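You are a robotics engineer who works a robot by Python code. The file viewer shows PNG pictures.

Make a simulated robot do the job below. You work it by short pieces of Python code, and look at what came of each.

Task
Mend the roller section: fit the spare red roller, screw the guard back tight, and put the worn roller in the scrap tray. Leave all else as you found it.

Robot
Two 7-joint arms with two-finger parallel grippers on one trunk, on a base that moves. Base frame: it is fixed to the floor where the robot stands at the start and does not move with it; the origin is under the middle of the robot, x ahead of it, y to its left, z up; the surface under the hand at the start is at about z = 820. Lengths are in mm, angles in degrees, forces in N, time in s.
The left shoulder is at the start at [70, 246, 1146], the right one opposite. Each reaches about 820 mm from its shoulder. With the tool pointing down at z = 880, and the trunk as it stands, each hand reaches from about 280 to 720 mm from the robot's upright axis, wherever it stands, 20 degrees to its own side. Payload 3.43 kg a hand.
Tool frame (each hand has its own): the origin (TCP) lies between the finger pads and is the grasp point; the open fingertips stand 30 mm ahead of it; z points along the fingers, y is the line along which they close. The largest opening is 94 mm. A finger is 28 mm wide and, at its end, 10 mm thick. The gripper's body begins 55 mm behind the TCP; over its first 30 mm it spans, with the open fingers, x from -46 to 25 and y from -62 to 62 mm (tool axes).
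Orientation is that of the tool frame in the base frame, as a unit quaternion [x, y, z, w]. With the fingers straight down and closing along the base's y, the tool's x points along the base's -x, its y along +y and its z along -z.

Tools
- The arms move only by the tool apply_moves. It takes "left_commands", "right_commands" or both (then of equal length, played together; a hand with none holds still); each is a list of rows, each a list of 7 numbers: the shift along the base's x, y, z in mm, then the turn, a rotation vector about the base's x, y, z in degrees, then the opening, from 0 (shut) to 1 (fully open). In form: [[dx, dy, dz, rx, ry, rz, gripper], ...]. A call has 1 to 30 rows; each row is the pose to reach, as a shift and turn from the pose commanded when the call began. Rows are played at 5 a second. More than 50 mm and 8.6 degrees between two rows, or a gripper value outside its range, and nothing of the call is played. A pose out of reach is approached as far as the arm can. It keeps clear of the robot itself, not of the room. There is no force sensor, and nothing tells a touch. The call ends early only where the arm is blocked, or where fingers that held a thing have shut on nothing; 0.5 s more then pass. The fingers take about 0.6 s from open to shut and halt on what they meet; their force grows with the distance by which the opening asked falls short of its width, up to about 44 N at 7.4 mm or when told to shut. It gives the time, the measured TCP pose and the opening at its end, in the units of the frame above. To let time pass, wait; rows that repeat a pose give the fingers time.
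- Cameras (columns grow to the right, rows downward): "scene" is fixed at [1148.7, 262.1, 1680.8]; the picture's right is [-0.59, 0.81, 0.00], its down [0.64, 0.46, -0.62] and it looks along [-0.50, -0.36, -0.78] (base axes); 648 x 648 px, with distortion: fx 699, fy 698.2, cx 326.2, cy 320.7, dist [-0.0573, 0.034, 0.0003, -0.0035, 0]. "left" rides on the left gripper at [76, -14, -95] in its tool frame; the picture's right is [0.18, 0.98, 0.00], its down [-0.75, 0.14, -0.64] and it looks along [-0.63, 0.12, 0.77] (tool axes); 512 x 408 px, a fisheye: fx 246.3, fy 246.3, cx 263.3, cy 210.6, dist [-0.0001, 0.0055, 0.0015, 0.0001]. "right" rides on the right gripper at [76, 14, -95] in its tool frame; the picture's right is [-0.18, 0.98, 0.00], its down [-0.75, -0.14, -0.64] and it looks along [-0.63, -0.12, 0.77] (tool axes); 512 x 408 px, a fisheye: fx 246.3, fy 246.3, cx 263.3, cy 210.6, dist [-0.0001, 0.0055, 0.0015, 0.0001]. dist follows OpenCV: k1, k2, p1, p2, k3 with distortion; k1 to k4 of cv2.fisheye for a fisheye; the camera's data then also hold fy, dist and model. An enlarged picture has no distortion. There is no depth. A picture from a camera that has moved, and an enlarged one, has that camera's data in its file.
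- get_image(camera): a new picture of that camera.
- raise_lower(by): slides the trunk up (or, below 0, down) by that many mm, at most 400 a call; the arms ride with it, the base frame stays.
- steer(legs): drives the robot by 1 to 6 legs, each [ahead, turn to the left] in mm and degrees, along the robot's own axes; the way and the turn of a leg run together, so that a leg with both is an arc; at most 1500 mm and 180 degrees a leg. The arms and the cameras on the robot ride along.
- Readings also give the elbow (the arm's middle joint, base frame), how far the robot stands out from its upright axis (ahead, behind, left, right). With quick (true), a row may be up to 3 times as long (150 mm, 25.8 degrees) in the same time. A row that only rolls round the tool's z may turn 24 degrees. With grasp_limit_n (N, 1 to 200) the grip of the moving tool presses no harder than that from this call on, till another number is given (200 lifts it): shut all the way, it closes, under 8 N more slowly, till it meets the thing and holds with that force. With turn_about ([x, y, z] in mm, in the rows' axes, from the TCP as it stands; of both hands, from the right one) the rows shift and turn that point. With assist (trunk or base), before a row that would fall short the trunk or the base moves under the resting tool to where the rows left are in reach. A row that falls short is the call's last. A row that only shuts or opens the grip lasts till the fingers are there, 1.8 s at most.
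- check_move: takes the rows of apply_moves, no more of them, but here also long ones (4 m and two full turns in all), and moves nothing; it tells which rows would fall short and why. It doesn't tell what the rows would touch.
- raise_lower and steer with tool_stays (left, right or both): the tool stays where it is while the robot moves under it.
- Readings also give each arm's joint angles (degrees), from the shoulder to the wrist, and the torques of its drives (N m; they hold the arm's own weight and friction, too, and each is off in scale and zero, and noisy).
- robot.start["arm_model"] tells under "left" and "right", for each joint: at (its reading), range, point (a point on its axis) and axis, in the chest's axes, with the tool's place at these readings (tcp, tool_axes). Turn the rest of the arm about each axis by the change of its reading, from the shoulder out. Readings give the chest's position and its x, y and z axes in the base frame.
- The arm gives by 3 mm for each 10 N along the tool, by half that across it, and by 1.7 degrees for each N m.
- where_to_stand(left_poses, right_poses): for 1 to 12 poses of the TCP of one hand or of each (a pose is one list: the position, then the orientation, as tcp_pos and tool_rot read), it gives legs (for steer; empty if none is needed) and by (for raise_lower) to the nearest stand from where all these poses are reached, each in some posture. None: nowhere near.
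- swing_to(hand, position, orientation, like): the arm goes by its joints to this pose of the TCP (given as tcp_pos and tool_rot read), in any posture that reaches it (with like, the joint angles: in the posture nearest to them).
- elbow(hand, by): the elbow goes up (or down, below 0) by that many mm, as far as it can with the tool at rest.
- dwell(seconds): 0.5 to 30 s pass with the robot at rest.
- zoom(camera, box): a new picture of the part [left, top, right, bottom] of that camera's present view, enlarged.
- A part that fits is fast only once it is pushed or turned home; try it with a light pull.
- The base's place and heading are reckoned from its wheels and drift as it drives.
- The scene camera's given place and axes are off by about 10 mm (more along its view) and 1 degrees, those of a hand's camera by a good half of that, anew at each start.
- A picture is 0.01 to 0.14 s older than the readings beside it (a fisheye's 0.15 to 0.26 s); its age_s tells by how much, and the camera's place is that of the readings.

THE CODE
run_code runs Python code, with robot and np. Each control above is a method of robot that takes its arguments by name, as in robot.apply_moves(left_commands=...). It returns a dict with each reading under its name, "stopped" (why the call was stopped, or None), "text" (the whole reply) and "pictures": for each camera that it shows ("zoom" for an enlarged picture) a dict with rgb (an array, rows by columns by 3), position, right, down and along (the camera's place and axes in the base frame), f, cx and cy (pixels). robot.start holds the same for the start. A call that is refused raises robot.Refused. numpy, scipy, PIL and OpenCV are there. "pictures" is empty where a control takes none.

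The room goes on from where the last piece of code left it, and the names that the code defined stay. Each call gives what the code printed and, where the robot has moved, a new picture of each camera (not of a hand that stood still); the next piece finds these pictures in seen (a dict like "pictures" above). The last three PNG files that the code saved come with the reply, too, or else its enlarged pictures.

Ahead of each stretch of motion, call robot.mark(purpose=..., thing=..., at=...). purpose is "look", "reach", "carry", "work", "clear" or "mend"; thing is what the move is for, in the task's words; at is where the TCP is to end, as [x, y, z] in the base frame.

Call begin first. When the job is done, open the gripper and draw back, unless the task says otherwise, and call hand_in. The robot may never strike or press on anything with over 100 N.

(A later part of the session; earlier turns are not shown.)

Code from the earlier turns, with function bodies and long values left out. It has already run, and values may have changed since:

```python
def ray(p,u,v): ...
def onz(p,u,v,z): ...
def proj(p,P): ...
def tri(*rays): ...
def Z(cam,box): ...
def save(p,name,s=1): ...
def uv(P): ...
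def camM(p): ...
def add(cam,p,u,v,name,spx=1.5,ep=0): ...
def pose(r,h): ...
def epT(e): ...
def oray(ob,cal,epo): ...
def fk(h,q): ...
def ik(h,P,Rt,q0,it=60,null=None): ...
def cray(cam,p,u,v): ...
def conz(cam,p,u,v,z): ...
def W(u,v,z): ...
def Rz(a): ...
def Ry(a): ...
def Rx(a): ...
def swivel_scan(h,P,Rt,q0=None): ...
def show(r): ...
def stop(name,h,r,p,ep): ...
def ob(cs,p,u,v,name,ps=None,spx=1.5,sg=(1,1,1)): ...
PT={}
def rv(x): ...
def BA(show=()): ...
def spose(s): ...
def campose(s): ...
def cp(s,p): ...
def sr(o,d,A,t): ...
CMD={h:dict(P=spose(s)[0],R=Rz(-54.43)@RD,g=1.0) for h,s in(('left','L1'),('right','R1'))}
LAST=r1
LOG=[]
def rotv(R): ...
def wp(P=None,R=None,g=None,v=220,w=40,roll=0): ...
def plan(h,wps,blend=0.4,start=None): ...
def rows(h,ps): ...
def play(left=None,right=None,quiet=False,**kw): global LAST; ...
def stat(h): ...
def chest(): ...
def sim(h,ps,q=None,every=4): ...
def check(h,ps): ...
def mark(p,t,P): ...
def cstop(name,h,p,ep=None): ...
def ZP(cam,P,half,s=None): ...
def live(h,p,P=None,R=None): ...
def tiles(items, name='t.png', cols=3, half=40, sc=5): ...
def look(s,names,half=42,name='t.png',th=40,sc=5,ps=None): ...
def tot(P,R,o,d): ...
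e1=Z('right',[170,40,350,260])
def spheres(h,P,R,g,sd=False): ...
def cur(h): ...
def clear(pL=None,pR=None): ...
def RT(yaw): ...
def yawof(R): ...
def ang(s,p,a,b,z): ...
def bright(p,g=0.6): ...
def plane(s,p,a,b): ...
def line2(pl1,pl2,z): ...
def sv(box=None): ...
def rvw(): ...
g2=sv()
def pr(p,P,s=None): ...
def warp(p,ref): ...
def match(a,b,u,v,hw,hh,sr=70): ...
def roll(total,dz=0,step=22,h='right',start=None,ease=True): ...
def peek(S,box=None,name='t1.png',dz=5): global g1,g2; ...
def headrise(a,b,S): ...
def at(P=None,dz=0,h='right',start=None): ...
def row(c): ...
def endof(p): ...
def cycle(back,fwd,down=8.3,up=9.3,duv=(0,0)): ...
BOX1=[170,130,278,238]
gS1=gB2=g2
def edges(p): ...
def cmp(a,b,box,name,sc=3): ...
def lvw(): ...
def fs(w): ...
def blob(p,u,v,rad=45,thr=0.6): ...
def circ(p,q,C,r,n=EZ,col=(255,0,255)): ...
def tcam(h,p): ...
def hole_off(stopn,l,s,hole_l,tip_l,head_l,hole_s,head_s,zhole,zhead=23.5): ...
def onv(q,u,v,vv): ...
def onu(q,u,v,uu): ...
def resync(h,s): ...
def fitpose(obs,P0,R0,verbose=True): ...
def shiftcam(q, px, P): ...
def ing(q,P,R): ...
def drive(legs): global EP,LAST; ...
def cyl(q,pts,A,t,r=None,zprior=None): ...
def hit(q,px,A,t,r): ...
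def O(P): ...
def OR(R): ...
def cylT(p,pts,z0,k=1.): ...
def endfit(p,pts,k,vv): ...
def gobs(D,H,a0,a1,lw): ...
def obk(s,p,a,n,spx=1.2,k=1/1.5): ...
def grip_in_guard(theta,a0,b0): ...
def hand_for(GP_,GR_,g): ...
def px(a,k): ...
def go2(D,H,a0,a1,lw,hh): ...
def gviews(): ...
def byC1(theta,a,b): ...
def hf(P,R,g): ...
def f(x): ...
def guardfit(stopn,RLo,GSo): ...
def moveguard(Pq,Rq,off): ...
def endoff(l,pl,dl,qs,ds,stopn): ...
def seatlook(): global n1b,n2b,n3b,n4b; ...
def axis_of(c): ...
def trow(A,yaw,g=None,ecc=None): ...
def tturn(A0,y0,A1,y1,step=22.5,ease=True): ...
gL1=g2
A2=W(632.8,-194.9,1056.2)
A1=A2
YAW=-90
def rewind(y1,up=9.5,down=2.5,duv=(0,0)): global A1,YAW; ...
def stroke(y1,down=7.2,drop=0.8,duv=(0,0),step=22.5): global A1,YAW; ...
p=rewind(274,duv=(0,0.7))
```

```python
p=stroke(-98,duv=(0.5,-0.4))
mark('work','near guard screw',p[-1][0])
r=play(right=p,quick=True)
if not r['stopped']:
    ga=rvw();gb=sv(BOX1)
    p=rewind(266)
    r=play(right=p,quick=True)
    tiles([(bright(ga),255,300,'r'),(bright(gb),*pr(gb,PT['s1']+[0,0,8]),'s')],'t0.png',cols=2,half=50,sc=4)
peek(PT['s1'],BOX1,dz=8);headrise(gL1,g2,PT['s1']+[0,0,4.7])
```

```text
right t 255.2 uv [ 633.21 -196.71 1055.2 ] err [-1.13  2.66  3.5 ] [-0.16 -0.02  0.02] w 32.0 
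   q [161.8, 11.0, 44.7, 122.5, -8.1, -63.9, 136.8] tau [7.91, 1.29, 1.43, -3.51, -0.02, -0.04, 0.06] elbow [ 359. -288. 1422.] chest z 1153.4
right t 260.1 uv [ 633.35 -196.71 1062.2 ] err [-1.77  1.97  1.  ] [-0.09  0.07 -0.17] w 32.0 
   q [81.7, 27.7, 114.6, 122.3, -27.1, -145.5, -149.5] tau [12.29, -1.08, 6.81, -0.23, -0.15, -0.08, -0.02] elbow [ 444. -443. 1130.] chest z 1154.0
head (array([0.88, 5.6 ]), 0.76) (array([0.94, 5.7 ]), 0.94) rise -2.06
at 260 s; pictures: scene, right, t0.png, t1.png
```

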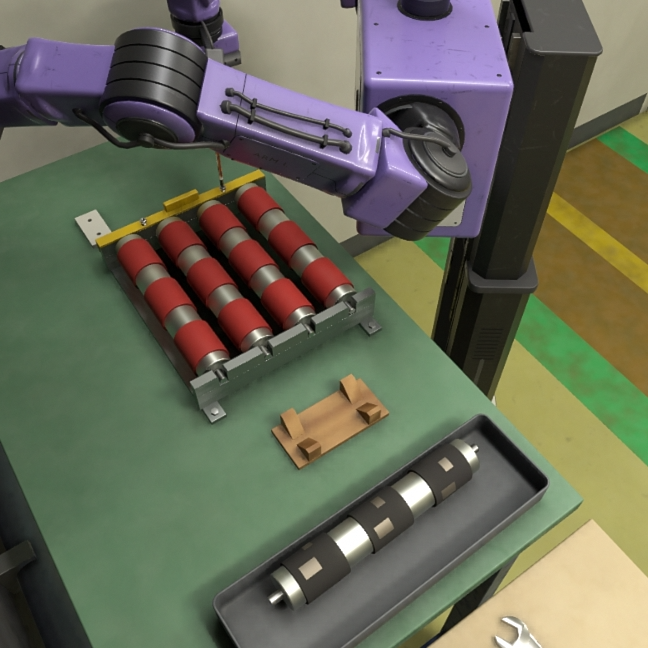

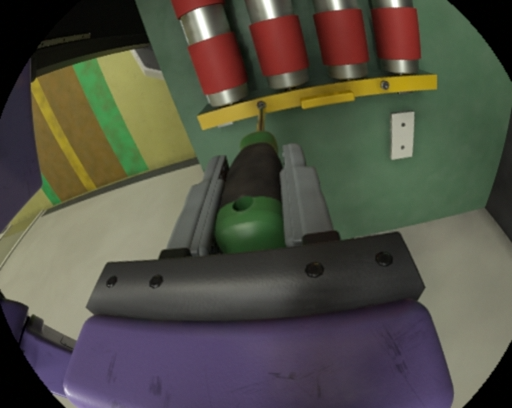

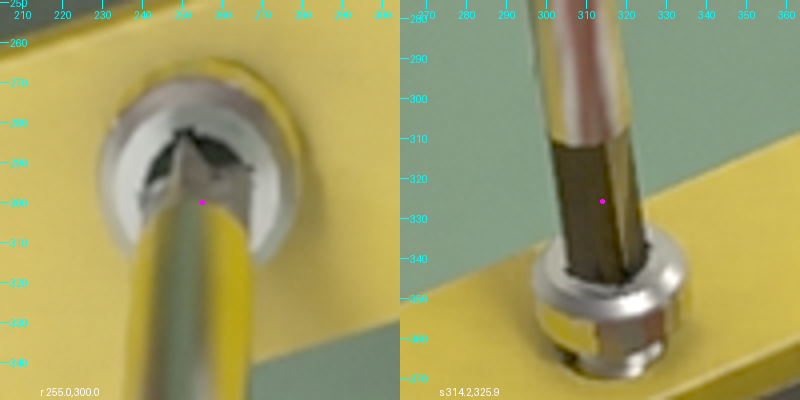

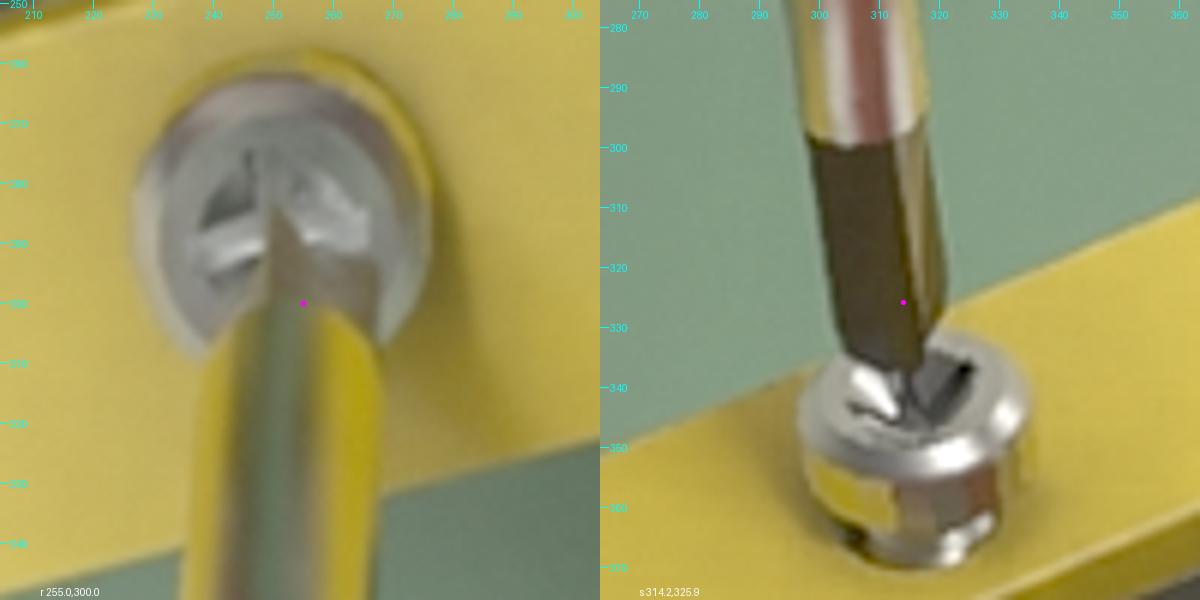

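```python
def both(y1,y2,S,box,ref,duv=(0,0),duv2=(0,0),**kw):
    global r
    p=stroke(y1,duv=duv,**kw)
    mark('work','near guard screw' if box is BOX1 else 'far guard screw',p[-1][0])
    r=play(right=p,quick=True)
    if not r['stopped'] and y2 is not None:
        ga=rvw();gb=sv(box)
        p=rewind(y2,duv=duv2)
        r=play(right=p,quick=True)
        tiles([(bright(ga),255,300,'r'),(bright(gb),*pr(gb,S+[0,0,8]),'s')],'t0.png',cols=2,half=50,sc=4)
    peek(S,box,dz=8);headrise(ref,g2,S+[0,0,4.7])
ECC=np.array([1.15,-0.2,0])
both(-106,258,PT['s1'],BOX1,gL1,duv=(-0.4,0))
```

```text
right t 264.5 uv [ 632.78 -195.76 1054.2 ] err [-1.84  2.59  2.9 ] [ 0.17 -0.32  0.01] w 31.9 
   q [163.4, 9.5, 43.5, 122.8, -6.0, -62.3, 142.3] tau [7.59, 1.47, 0.72, -3.73, -0.24, -0.39, 0.07] elbow [ 360. -280. 1423.] chest z 1153.5
right t 269.2 uv [ 632.86 -195.77 1061.2 ] err [-1.41  1.72  0.6 ] [-0.08 -0.09  0.07] w 31.9 
   q [82.0, 27.7, 114.8, 122.3, -26.7, -145.5, -141.6] tau [12.61, -0.09, 6.39, -0.26, -0.14, -0.09, 0.05] elbow [ 442. -441. 1128.] chest z 1151.2
head (array([1.1, 8.3]), 0.71) (array([1.28, 8.65]), 0.89) rise -3.08
at 269 s; pictures: scene, right, t0.png, t1.png
```

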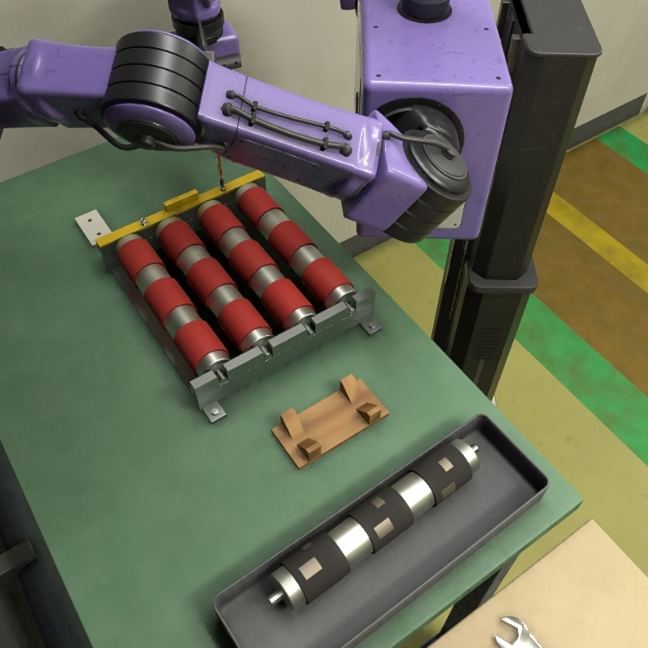

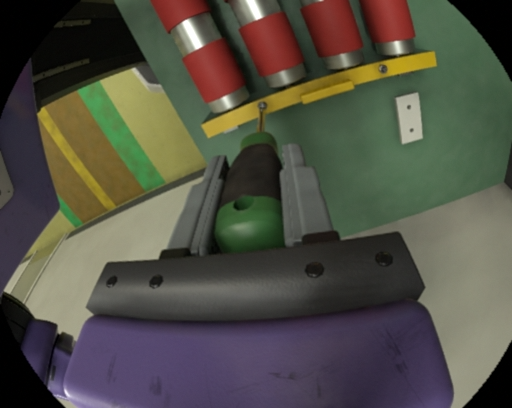

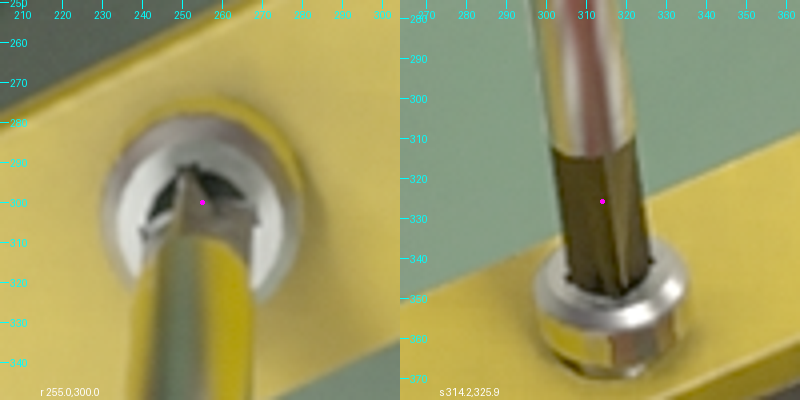

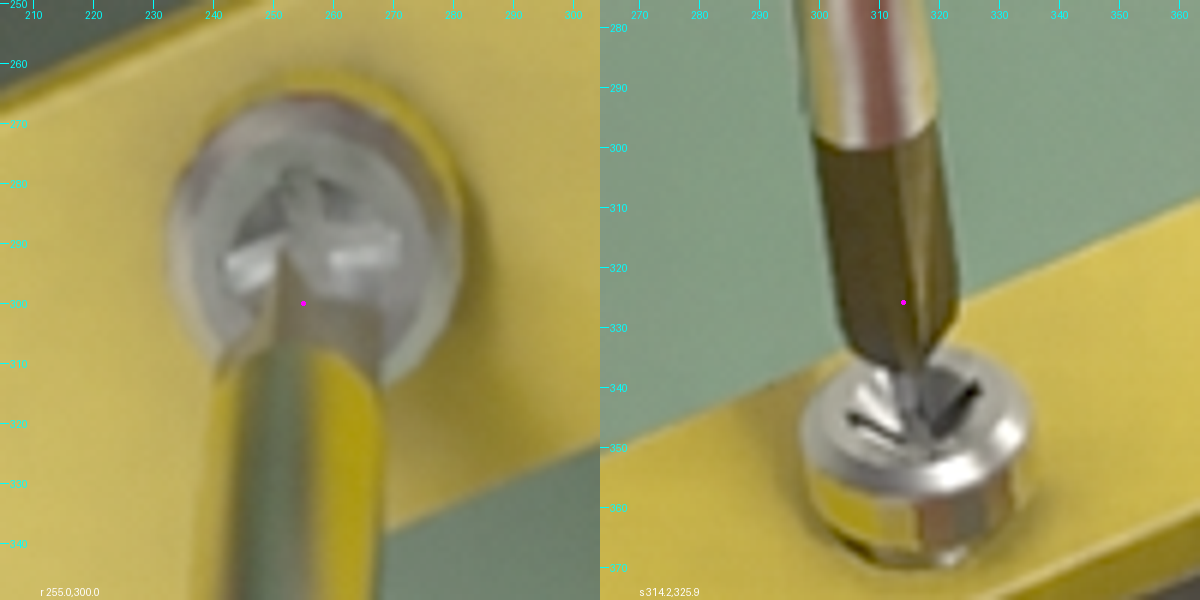

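```python
e2=Z('right',[170,40,350,260])
save(np.hstack([bright(e1)['rgb'],bright(e2)['rgb']]),'t2.png',1.5)
print(e1['rgb'].shape)
for t,c,d in LOG:
    if t>60 and c['right']['g']==0: print(t,uv(c['right']['P']).round(1),round(yawof(c['right']['R'])),d['right_gripper_width'],d['right_joint angles'][6],d['right_joint torques'][6])
```

```text
(512, 512, 3)
61.6 [ 774.7 -195.4 1064.8] -127 32.7 152.3 0.13
66.7 [ 774.6 -195.4 1066.3] -121 32.7 -141.1 0.08
70.5 [ 774.6 -195.4 1066.3] -127 32.7 150.4 0.13
75.4 [ 774.6 -195.4 1067.6] -121 32.7 -141.9 0.09
79.5 [ 630.6 -195.1 1063.5] -108 32.7 149.1 0.16
84.7 [ 631.  -195.  1061.7] -110 32.7 -134.5 0.04
88.6 [ 631.  -195.  1061.7] -120 32.7 156.8 0.02
93.7 [ 631.  -195.  1063.2] -100 32.7 -143.7 0.04
97.7 [ 631.  -195.  1063.2] -110 32.7 150.3 -0.01
102.9 [ 630.8 -195.3 1064.9] -92 32.4 -149.1 0.06
106.8 [ 630.8 -195.3 1064.9] -102 32.4 143.0 0.08
111.7 [ 630.8 -195.3 1066. ] -86 32.4 -153.9 0.0
115.6 [ 630.8 -195.3 1066. ] -96 32.4 139.6 0.1
120.8 [ 630.8 -195.7 1067.3] -73 32.4 -163.0 0.09
124.6 [ 590. -400. 1085.] -125 32.4 -152.4 0.07
126.9 [ 590. -400. 1085.] -125 32.4 -152.4 -0.03
128.5 [ 590. -400. 1085.] -125 32.4 -152.3 0.06
130.8 [ 590. -400. 1085.] -125 32.4 -152.4 0.03
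132.6 [ 590. -400. 1085.] -125 32.4 -152.4 0.01
133.2 [ 590. -400. 1085.] -125 32.4 -152.4 0.03
136.0 [ 590. -400. 1085.] -125 32.4 -152.4 0.05
138.5 [ 590. -400. 1085.] -125 32.4 -152.4 0.07
140.1 [ 590. -400. 1085.] -125 32.4 -152.4 0.09
142.9 [ 590. -400. 1085.] -125 32.4 -152.3 0.04
144.3 [ 590. -400. 1085.] -125 32.4 -152.3 0.06
144.8 [ 590. -400. 1085.] -125 32.4 -152.3 0.04
147.9 [ 590. -400. 1085.] -125 32.4 -152.4 0.01
149.5 [ 590. -400. 1085.] -125 32.4 -152.4 0.02
151.4 [ 590. -400. 1085.] -125 32.4 -152.0 0.07
154.5 [ 590. -400. 1085.] -125 32.4 -151.8 0.01
158.6 [ 401.1 -262.  1085. ] -125 32.4 -151.8 0.05
159.5 [ 401.1 -262.  1085. ] -125 32.4 -151.8 0.06
161.5 [ 401.1 -262.  1085. ] -125 32.4 -151.8 0.05
165.7 [ 401.1 -262.  1085. ] -125 32.4 -151.9 0.08
166.3 [ 401.1 -262.  1085. ] -125 32.4 -151.8 0.08
169.0 [ 401.1 -262.  1085. ] -125 32.4 -151.9 0.07
171.7 [ 401.1 -262.  1085. ] -125 32.4 -151.9 0.04
177.1 [ 401.1 -262.  1085. ] -125 32.4 -151.9 0.03
179.4 [ 401.1 -262.  1085. ] -125 32.4 -151.9 0.04
181.9 [ 401.1 -262.  1085. ] -125 32.4 -151.9 0.02
186.9 [ 550.1 -400.  1085. ] -125 32.3 -154.8 0.06
189.2 [ 550.1 -400.  1085. ] -125 32.6 -154.7 0.08
191.3 [ 550.1 -400.  1085. ] -125 32.6 -154.6 0.04
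194.0 [ 550.1 -400.  1085. ] -125 32.6 -154.7 0.11
197.1 [ 550.1 -400.  1085. ] -125 32.6 -154.6 0.06
198.6 [ 550.1 -400.  1085. ] -125 32.6 -154.8 0.08
203.4 [ 550.1 -400.  1085. ] -125 32.2 -154.6 0.05
205.6 [ 550.1 -400.  1085. ] -125 32.2 -154.6 0.05
206.6 [ 550.1 -400.  1085. ] -125 32.2 -154.6 0.01
207.5 [ 550.1 -400.  1085. ] -125 32.2 -154.6 0.04
208.4 [ 550.1 -400.  1085. ] -125 32.2 -154.6 0.06
209.5 [ 550.1 -400.  1085. ] -125 32.2 -154.6 0.03
210.5 [ 550.1 -400.  1085. ] -125 32.2 -154.6 0.04
211.0 [ 550.1 -400.  1085. ] -125 32.2 -154.6 0.03
214.5 [ 550.1 -400.  1085. ] -125 32.2 -154.6 0.01
216.7 [ 550.1 -400.  1085. ] -125 32.2 -154.7 0.07
220.1 [ 550.1 -400.  1085. ] -125 32.2 -154.7 0.05
221.6 [ 550.1 -400.  1085. ] -125 32.2 -154.7 0.04
222.8 [ 550.1 -400.  1085. ] -125 32.2 -154.7 0.05
223.4 [ 550.1 -400.  1085. ] -125 32.2 -154.7 0.05
226.4 [ 550.1 -400.  1085. ] -125 32.2 -154.6 -0.03
228.5 [ 550.1 -400.  1085. ] -125 32.2 -154.6 0.03
231.4 [ 550.1 -400.  1085. ] -125 32.2 -154.6 0.04
233.4 [ 550.1 -400.  1085. ] -125 32.2 -154.6 0.09
234.0 [ 550.1 -400.  1085. ] -125 32.2 -154.6 0.07
234.6 [ 550.1 -400.  1085. ] -125 32.2 -154.6 0.04
238.9 [ 633.2 -196.2 1072. ] -150 32.2 -106.8 0.02
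240.4 [ 633.7 -198.6 1066. ] -80 32.2 -159.6 0.02
241.1 [ 633.1 -196.7 1064. ] -80 32.2 -159.3 0.01
241.9 [ 633.2 -196.8 1057. ] -80 32.2 -159.3 0.11
246.1 [ 632.8 -197.4 1056.2] -90 32.1 132.5 0.08
250.7 [ 633.1 -196.3 1063.2] -86 32.1 -154.9 0.0
255.2 [ 633.2 -196.7 1055.2] -98 32.0 136.8 0.06
260.1 [ 633.4 -196.7 1062.2] -94 32.0 -149.5 -0.02
264.5 [ 632.8 -195.8 1054.2] -106 31.9 142.3 0.07
269.2 [ 632.9 -195.8 1061.2] -102 31.9 -141.6 0.05
at 269 s; pictures: t2.png
```

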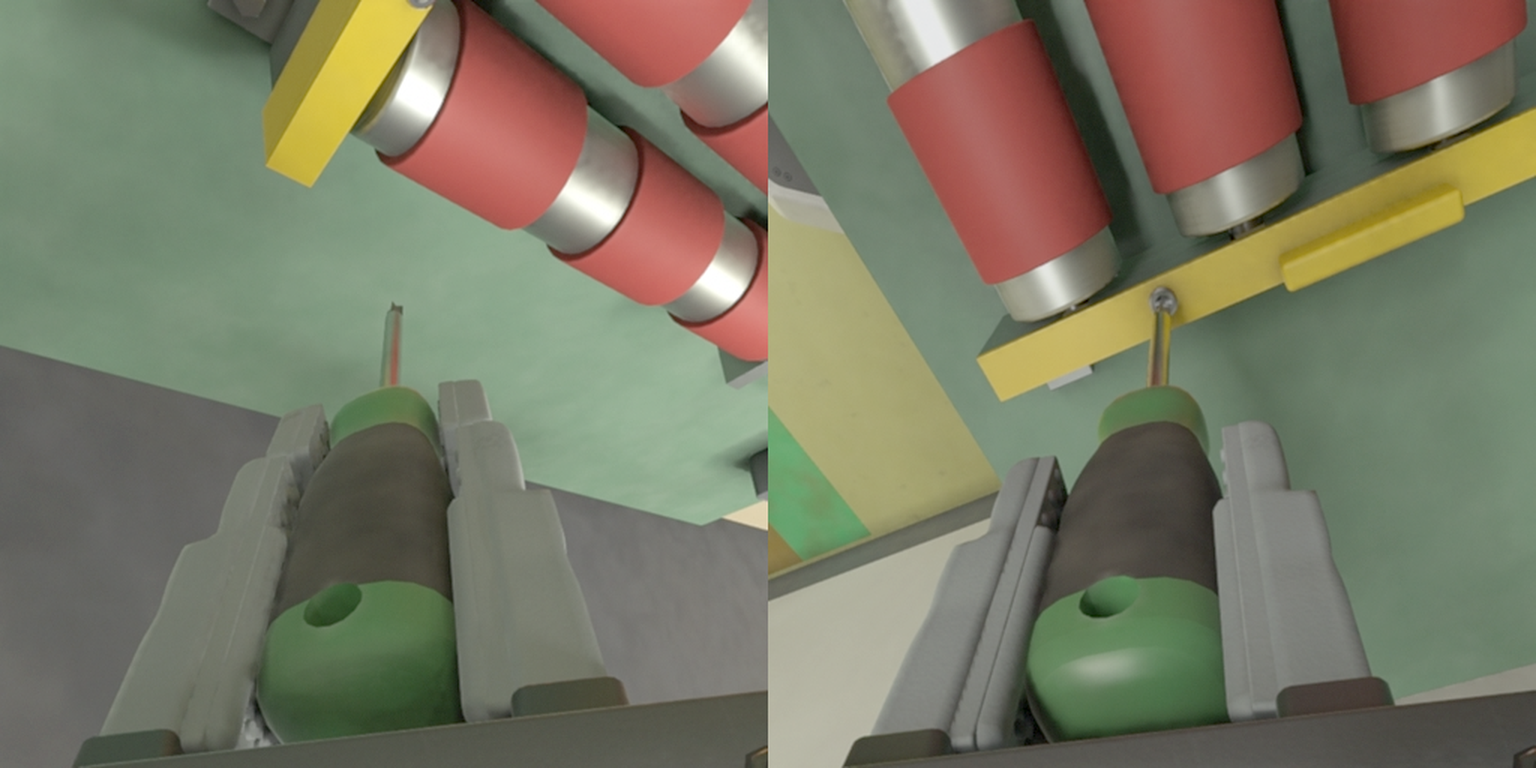

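```python
def stroke(y1,down=7.2,drop=0.8,duv=(0,0),step=22.5,ein=None):
    global A1,YAW
    b=A1+W(*duv,-down);e=b-[0,0,drop]
    p=([trow(b+[0,0,down-.7],YAW,ecc=ein),trow(b+[0,0,3.3],YAW,ecc=ein),trow(b,YAW,ecc=ein)] if down else [])+tturn(b,YAW,e,y1,step=step)
    A1=e;YAW=y1
    return p
ECC=np.array([0.,0,0])
both(-113,251,PT['s1'],BOX1,gL1,duv=(0.2,0),ein=np.array([-0.6,-0.2,0]))
```

```text
right t 273.8 uv [ 633.1 -194.6 1053.2] err [-0.55  1.67  2.4 ] [-0.16  0.01  0.1 ] w 31.8 
   q [162.5, 9.6, 44.0, 122.7, -7.1, -62.4, 150.4] tau [7.04, 1.89, 1.2, -4.42, -0.14, -0.1, 0.08] elbow [ 359. -280. 1421.] chest z 1154.5
right t 278.4 uv [ 633.1 -194.6 1060.2] err [-1.19  2.61  1.  ] [-0.16  0.16  0.04] w 31.8 
   q [83.8, 27.8, 113.5, 122.0, -27.2, -143.3, -136.1] tau [12.67, -0.99, 6.93, -0.53, -0.14, -0.15, 0.02] elbow [ 443. -443. 1133.] chest z 1149.3
head (array([ 1.73, 11.22]), 0.73) (array([ 1.92, 11.33]), 0.89) rise -4.11
at 278 s; pictures: scene, right, t0.png, t1.png
```

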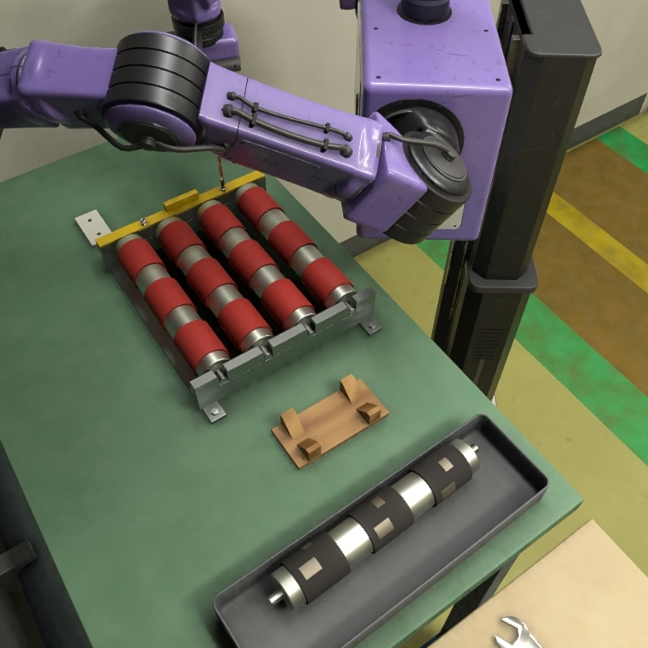

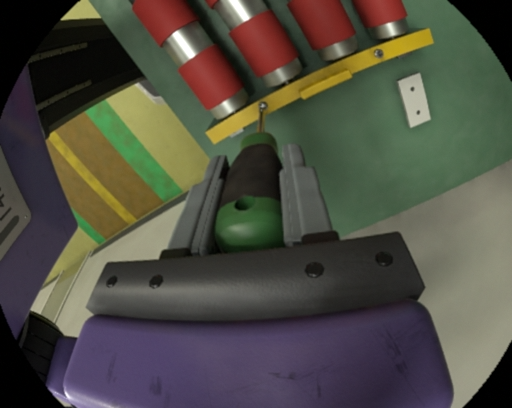

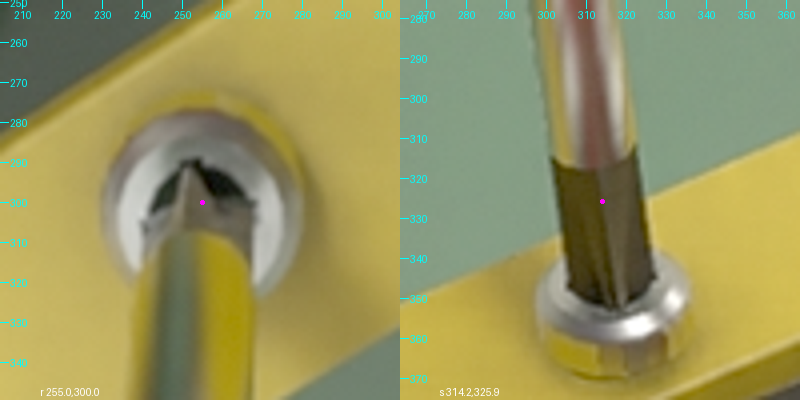

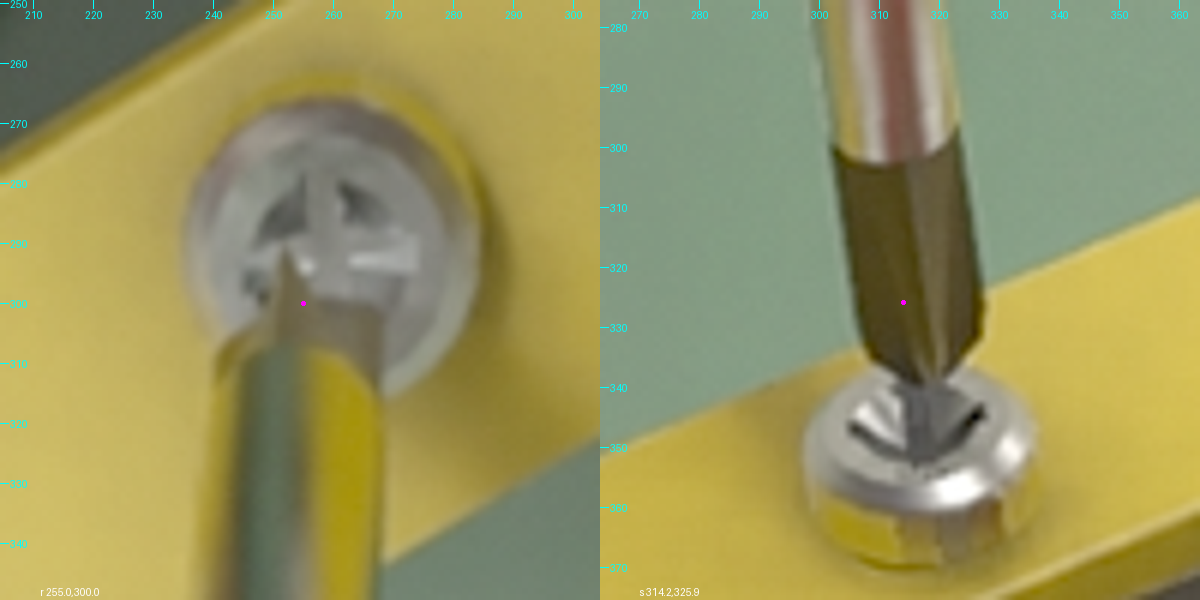

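```python
headrise(gS1,g2,PT['s1'])
for t,c,d in LOG:
    if t<62 and c['right']['g']==0:
        P,R=pose(d,'right')
        print(t,uv(c['right']['P']).round(1),round(yawof(c['right']['R'])),d['right_gripper_width'],d['right_joint angles'][6],d['right_joint torques'][6],'lag',rotv(R@c['right']['R'].T).round(1),(P-c['right']['P'])[2].round(1),d['stopped'])
tiles([(bright(gS1),*pr(g2,PT['s1']+[0,0,2]),'orig'),(bright(g2),*pr(g2,PT['s1']+[0,0,2]),'now')],'t1.png',cols=2,half=40,sc=7)
```

```text
head (array([-0.49, -2.71]), 0.85) (array([ 0.03, -1.54]), 0.78) rise 0.77
17.8 [ 765.8 -238.4 1075.7] 44 32.8 -4.5 0.08 lag [-0.   0.1  0.2] 0.7 None
24.0 [ 774.6 -195.  1072.4] -110 32.8 142.7 0.07 lag [-0.1 -0.  -0.1] 2.2 None
25.5 [ 773.8 -195.2 1052.9] -107 32.8 139.4 0.05 lag [-0.4 -0.3 -0.1] 1.4 None
27.7 [ 773.8 -195.2 1051.7] 28 32.8 33.6 0.01 lag [-0.3 -0.4  0.2] 2.2 None
30.4 [ 773.8 -195.2 1051.7] -132 32.8 -131.8 0.1 lag [-0.4 -0.1  0. ] 2.8 None
34.9 [ 773.8 -195.2 1061.7] -135 32.7 159.1 -0.01 lag [0.  0.  0.1] 0.3 None
39.9 [ 774.5 -195.2 1062.9] -132 32.7 -132.8 0.11 lag [ 0.   0.  -0.1] 0.5 None
43.8 [ 774.5 -195.2 1062.9] -140 32.7 162.8 0.01 lag [-0.1  0.1 -0.2] -0.5 None
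48.9 [ 774.9 -195.4 1063.6] -125 32.7 -138.1 0.1 lag [-0.2 -0.1  0.2] 0.8 None
52.8 [ 774.9 -195.4 1063.6] -131 32.7 154.6 -0.01 lag [ 0.  -0.1 -0. ] -0.1 None
57.7 [ 774.7 -195.4 1064.8] -121 32.7 -143.0 0.09 lag [-0.1 -0.1  0.1] 0.7 None
61.6 [ 774.7 -195.4 1064.8] -127 32.7 152.3 0.13 lag [0.  0.  0.4] 1.7 None
at 278 s; pictures: t1.png
```

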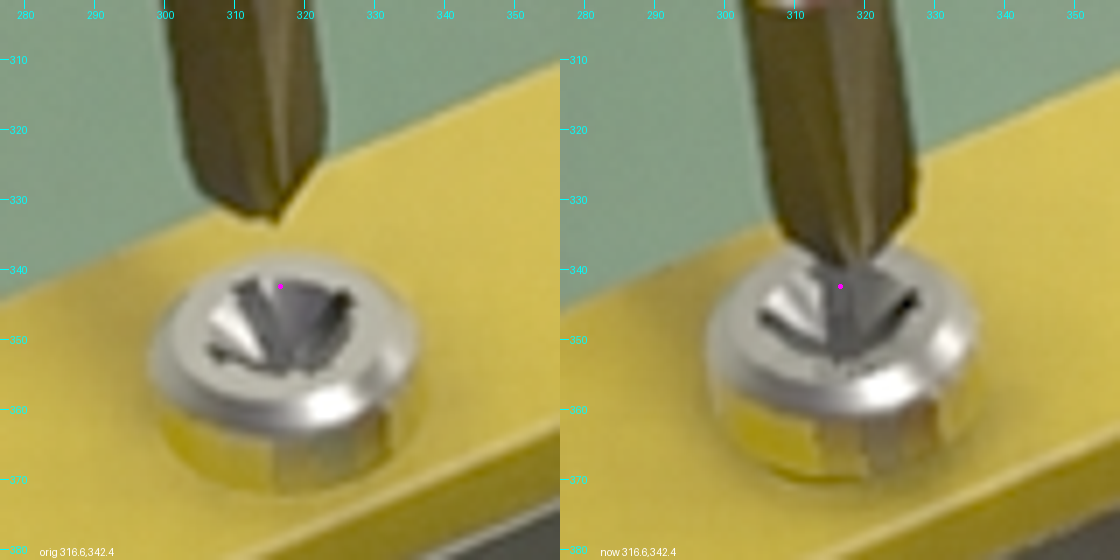

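```python
def feel():
    P,R=pose(LAST,'right');t=LAST['right_joint torques'][6]
    print('yaw',YAW,'tau7',t,'lag',rotv(R@CMD['right']['R'].T).round(1),'dz',(P-CMD['right']['P'])[2].round(1),'w',LAST['right_gripper_width']);return t
def nudge(d,dz=0):
    global A1,YAW,r
    n=int(np.ceil(abs(d)/15));p=[trow(A1+[0,0,dz*(i+1)/n],YAW+d*(i+1)/n) for i in range(n)]
    A1=A1+[0,0,dz];YAW+=d;r=play(right=p,quiet=True,**({'quick':True} if np.any(ECC) else {}));return feel()
p=stroke(45,down=7.7,drop=2.3,ein=np.array([-0.9,-0.9,0]))
mark('work','near guard screw',p[-1][0])
r=play(right=p,quick=True);t=feel()
k=0
while abs(t-0.07)<0.15 and k<4 and not r['stopped']:
    t=nudge(-25);k+=1
peek(PT['s1'],BOX1,dz=8);headrise(gS1,g2,PT['s1'])
```

```text
right t 281.7 uv [ 633.1 -194.6 1050.2] err [-1.24  0.9   4.  ] [-0.27 -0.44  0.07] w 31.4 
   q [127.0, 30.8, 74.2, 122.5, -33.4, -92.9, 31.0] tau [8.71, -1.1, 3.1, -1.85, 0.26, 0.37, 0.1] elbow [ 396. -423. 1302.] chest z 1149.3
yaw 45 tau7 0.1 lag [-0.4 -0.3  0.1] dz 4.0 w 31.4
yaw 20 tau7 0.02 lag [-0.6 -0.1 -0. ] dz 3.9 w 31.4
yaw -5 tau7 0.09 lag [-0.7  0.   0.1] dz 3.8 w 31.4
yaw -30 tau7 0.12 lag [-0.7 -0.1 -0.1] dz 4.0 w 31.4
yaw -55 tau7 0.09 lag [-0.8  0.3  0.1] dz 3.9 w 31.4
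head (array([-2.39, -0.16]), 0.73) (array([0.27, 0.54]), 0.83) rise -0.01
at 285 s; pictures: scene, right, t1.png
```

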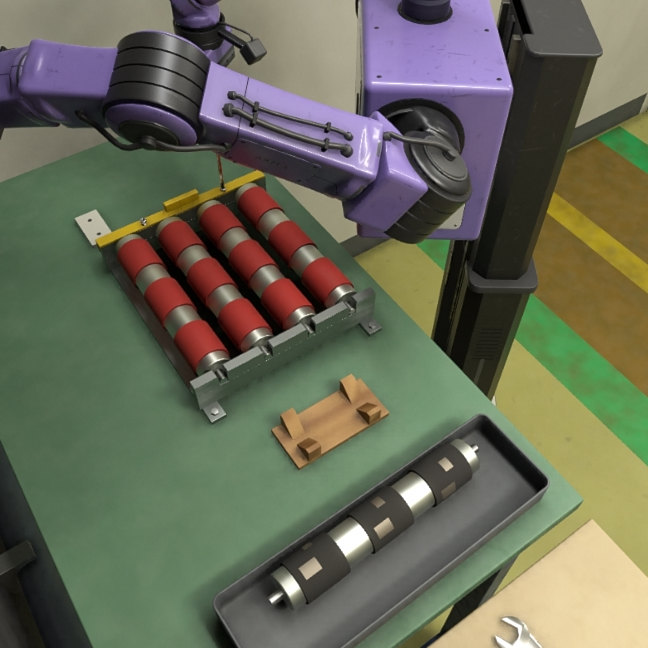

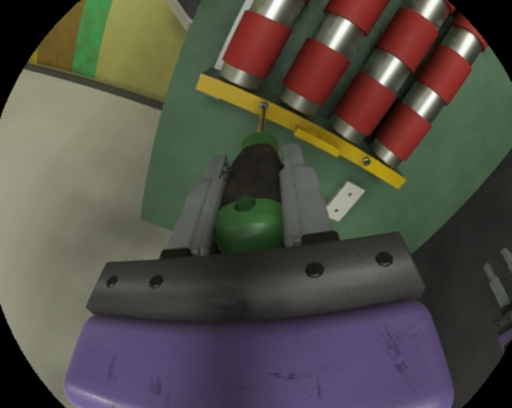

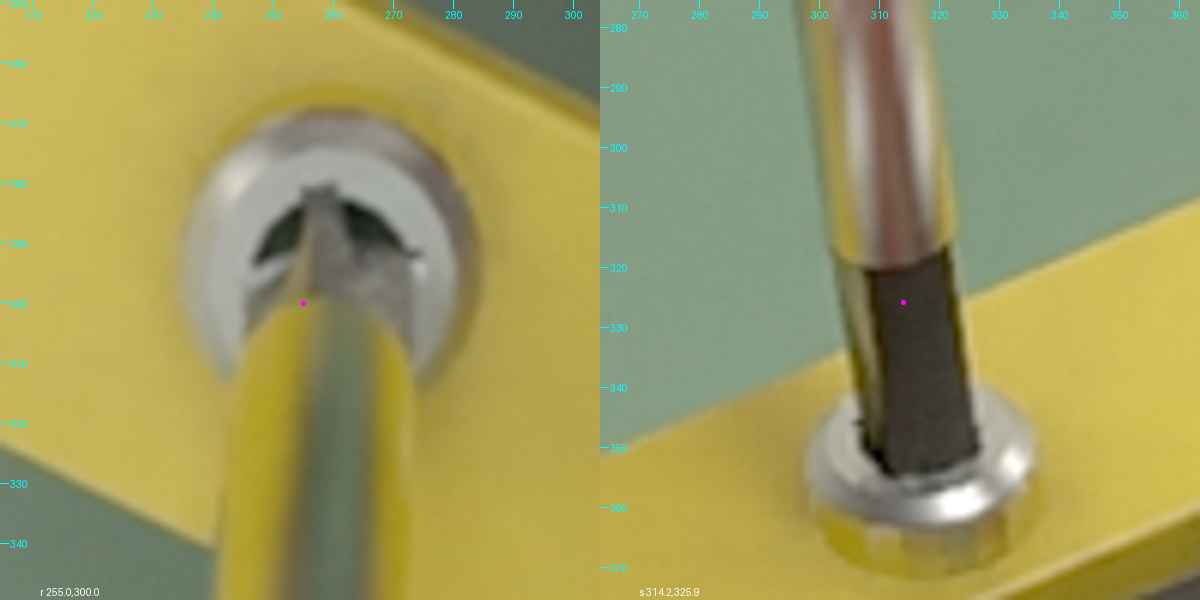

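```python
e3=Z('right',[170,40,350,260])
def hchk(a,b=None):
    b=b or Z('right',[170,40,350,260])
    print('hole',match(a,b,226,398,26,22,40),'front',match(a,b,257,272,40,16,25),'tip',match(a,b,262,206,9,9,15));return b
hchk(e2,e3)
k=0;t=0.07
while abs(t-0.07)<0.15 and k<3 and not r['stopped']:
    t=nudge(-20);k+=1;e4=hchk(e3)
peek(PT['s1'],BOX1,dz=8);headrise(gS1,g2,PT['s1'])
save(np.hstack([bright(e)['rgb'][150:,100:420] for e in (e2,e3,e4)]),'t2.png',1.6)
```

```text
hole (array([2.6 , 2.92]), 0.78) front (array([ 0.52, -0.26]), 0.9) tip (array([3.36, 3.99]), 0.68)
yaw -75 tau7 0.12 lag [-0.6  0.3  0.1] dz 3.9 w 31.4
hole (array([ 0.05, -0.1 ]), 0.95) front (array([0.15, 0.03]), 0.96) tip (array([-0.54,  0.27]), 0.85)
yaw -95 tau7 0.31 lag [-0.5  0.5  0.6] dz 4.3 w 31.4
hole (array([ 0.24, -0.3 ]), 0.85) front (array([0.1 , 0.17]), 0.93) tip (array([-0.59,  0.32]), 0.79)
head (array([-2.48,  0.13]), 0.67) (array([0.07, 0.35]), 0.83) rise -0.02
at 287 s; pictures: scene, right, t1.png, t2.png
```

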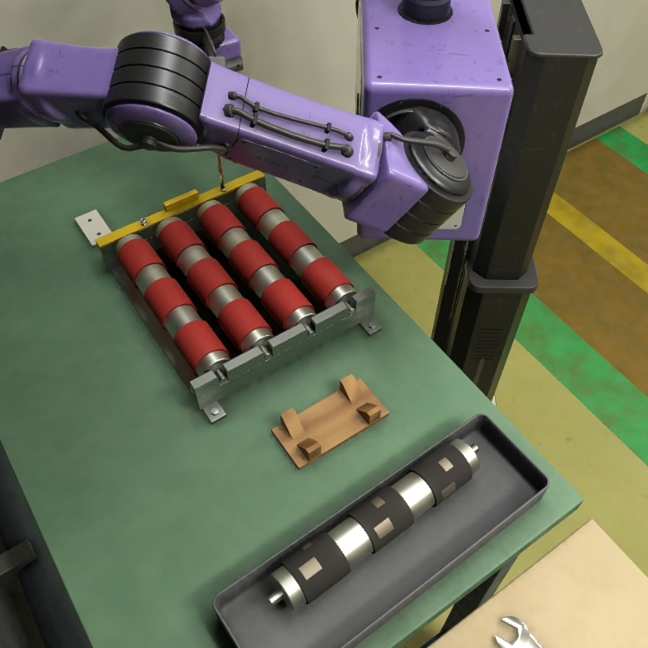

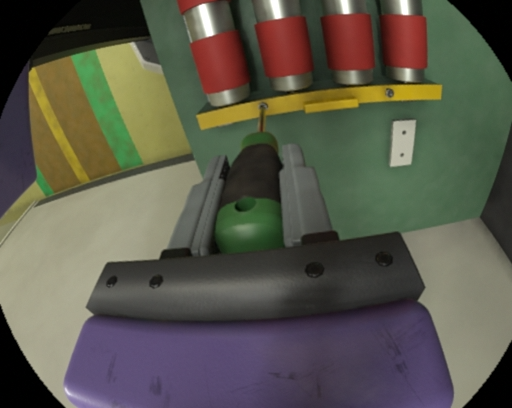

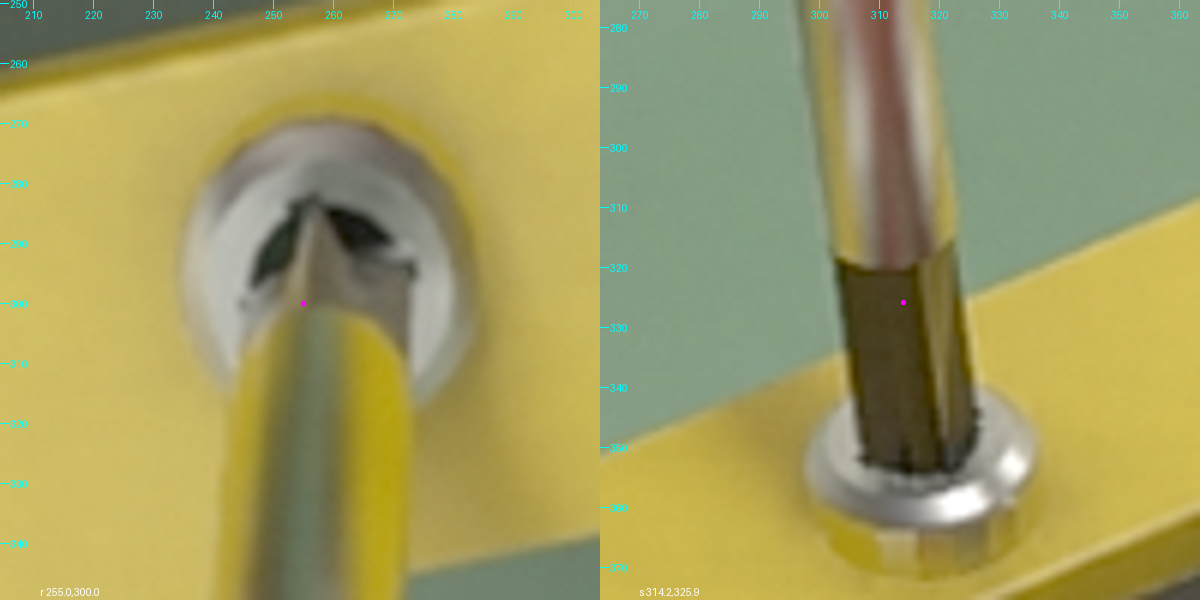

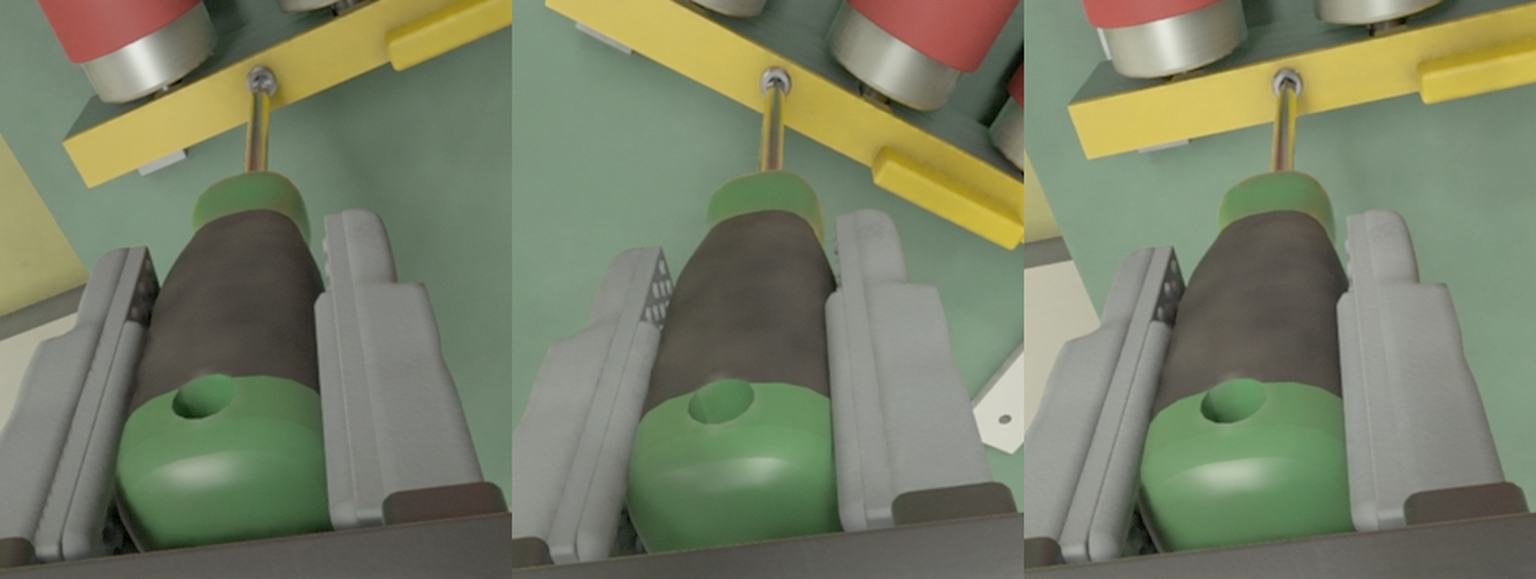

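```python
gT0=g2
t=nudge(-12,dz=-1.5);e4=hchk(e3);stat('right')
peek(PT['s1'],BOX1,dz=8);headrise(gS1,g2,PT['s1'])
```

```text
yaw -107 tau7 0.48 lag [-0.6  0.5  0.7] dz 5.8 w 31.4
hole (array([ 0.34, -0.41]), 0.72) front (array([-0.12,  0.42]), 0.87) tip (array([-0.85,  1.21]), 0.73)
right t 287.6 uv [ 633.1 -194.6 1048.7] err [-2.01  2.23  5.8 ] [-0.73  0.23  0.7 ] w 31.4 
   q [162.3, 9.9, 44.8, 122.2, -7.4, -64.0, 145.2] tau [5.98, 0.72, 1.18, -2.98, 0.45, 0.97, 0.48] elbow [ 362. -283. 1419.] chest z 1150.7
head (array([-3.16,  0.68]), 0.64) (array([0.33, 0.66]), 0.79) rise -0.16
at 288 s; pictures: scene, right, t1.png
```

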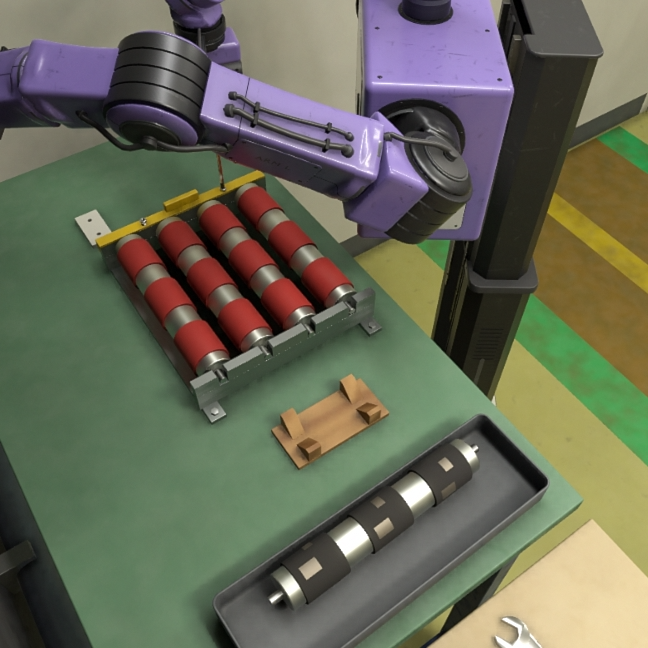

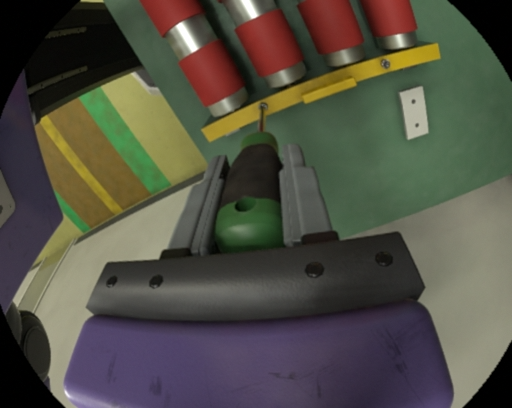

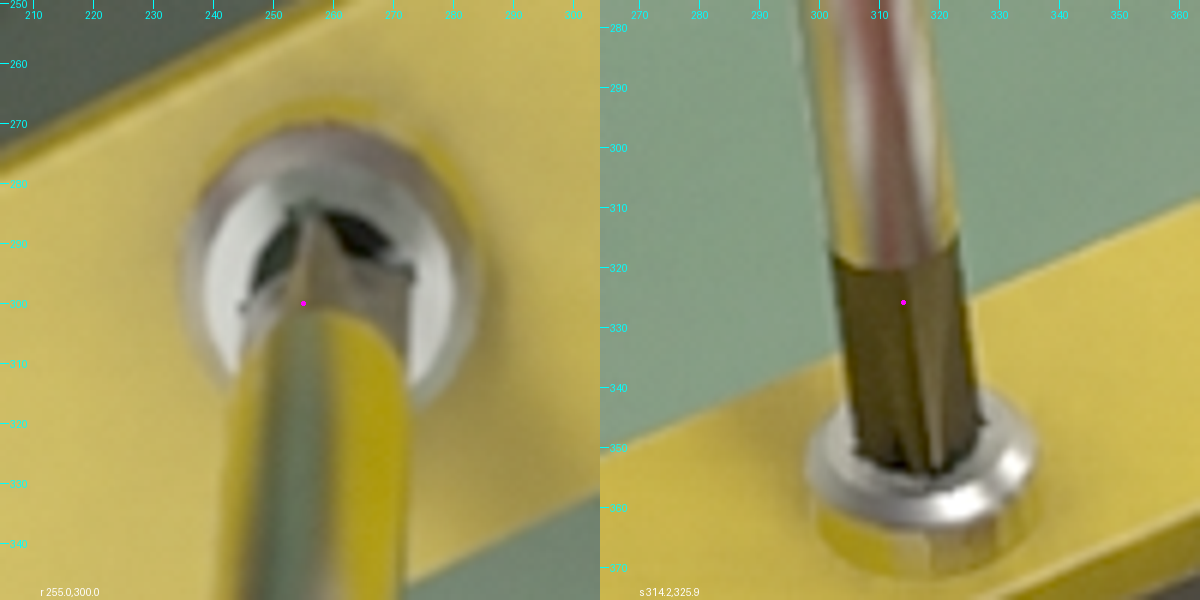

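```python
print([j['range'] for j in robot.start['arm_model']['right']['joints']] if isinstance(robot.start['arm_model']['right'],dict) and 'joints' in robot.start['arm_model']['right'] else robot.start['arm_model']['right'])
t=nudge(-20,dz=-0.8);e4=hchk(e3);stat('right')
peek(PT['s1'],BOX1,dz=8);headrise(gS1,g2,PT['s1'])
```

```text
{'at': [169.6, 69.21, 26.37, 126.85, -29.93, -108.46, 78.07], 'range': [[-66.0, 170.0], [-23.0, 147.0], [-147.0, 147.0], [2.0, 144.0], [-164.0, 164.0], [-164.0, 164.0], [-172.0, 172.0]], 'point': [[69.9, -176.9, 0.1], [69.9, -246.1, 0.1], [75.4, -327.3, 30.5], [116.8, -512.1, 108.6], [213.1, -458.0, 120.0], [378.3, -301.7, 117.2], [378.4, -301.7, 62.2]], 'axis': [[0.0, -1.0, 0.0002], [0.9836, 0.0, -0.1804], [0.064, -0.9348, 0.3492], [-0.2858, 0.3181, 0.9039], [0.7267, 0.6869, -0.0119], [0.8479, -0.1775, -0.4996], [0.0008, 0.0003, -1.0]], 'slides': [False, False, False, False, False, False, False], 'tcp': [378.5, -301.7, -72.8], 'tool_axes': [[-1.0, -0.0016, -0.0008], [-0.0016, 1.0, 0.0003], [0.0008, 0.0003, -1.0]]}
yaw -127 tau7 0.8 lag [-0.4  0.4  1. ] dz 6.6 w 31.4
hole (array([ 0.82, -0.69]), 0.59) front (array([-0.02,  0.65]), 0.72) tip (array([-0.7 ,  0.81]), 0.73)
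right t 288.4 uv [ 633.1 -194.6 1047.9] err [-1.73  2.01  6.6 ] [-0.45  0.24  1.  ] w 31.4 
   q [165.8, 6.1, 42.0, 122.0, -1.3, -62.1, 158.6] tau [5.33, 0.97, 0.05, -2.56, 0.51, 1.04, 0.8] elbow [ 360. -259. 1427.] chest z 1150.3
head (array([-3.22,  0.01]), 0.66) (array([0.41, 0.65]), 0.78) rise -0.04
at 288 s; pictures: scene, right, t1.png
```

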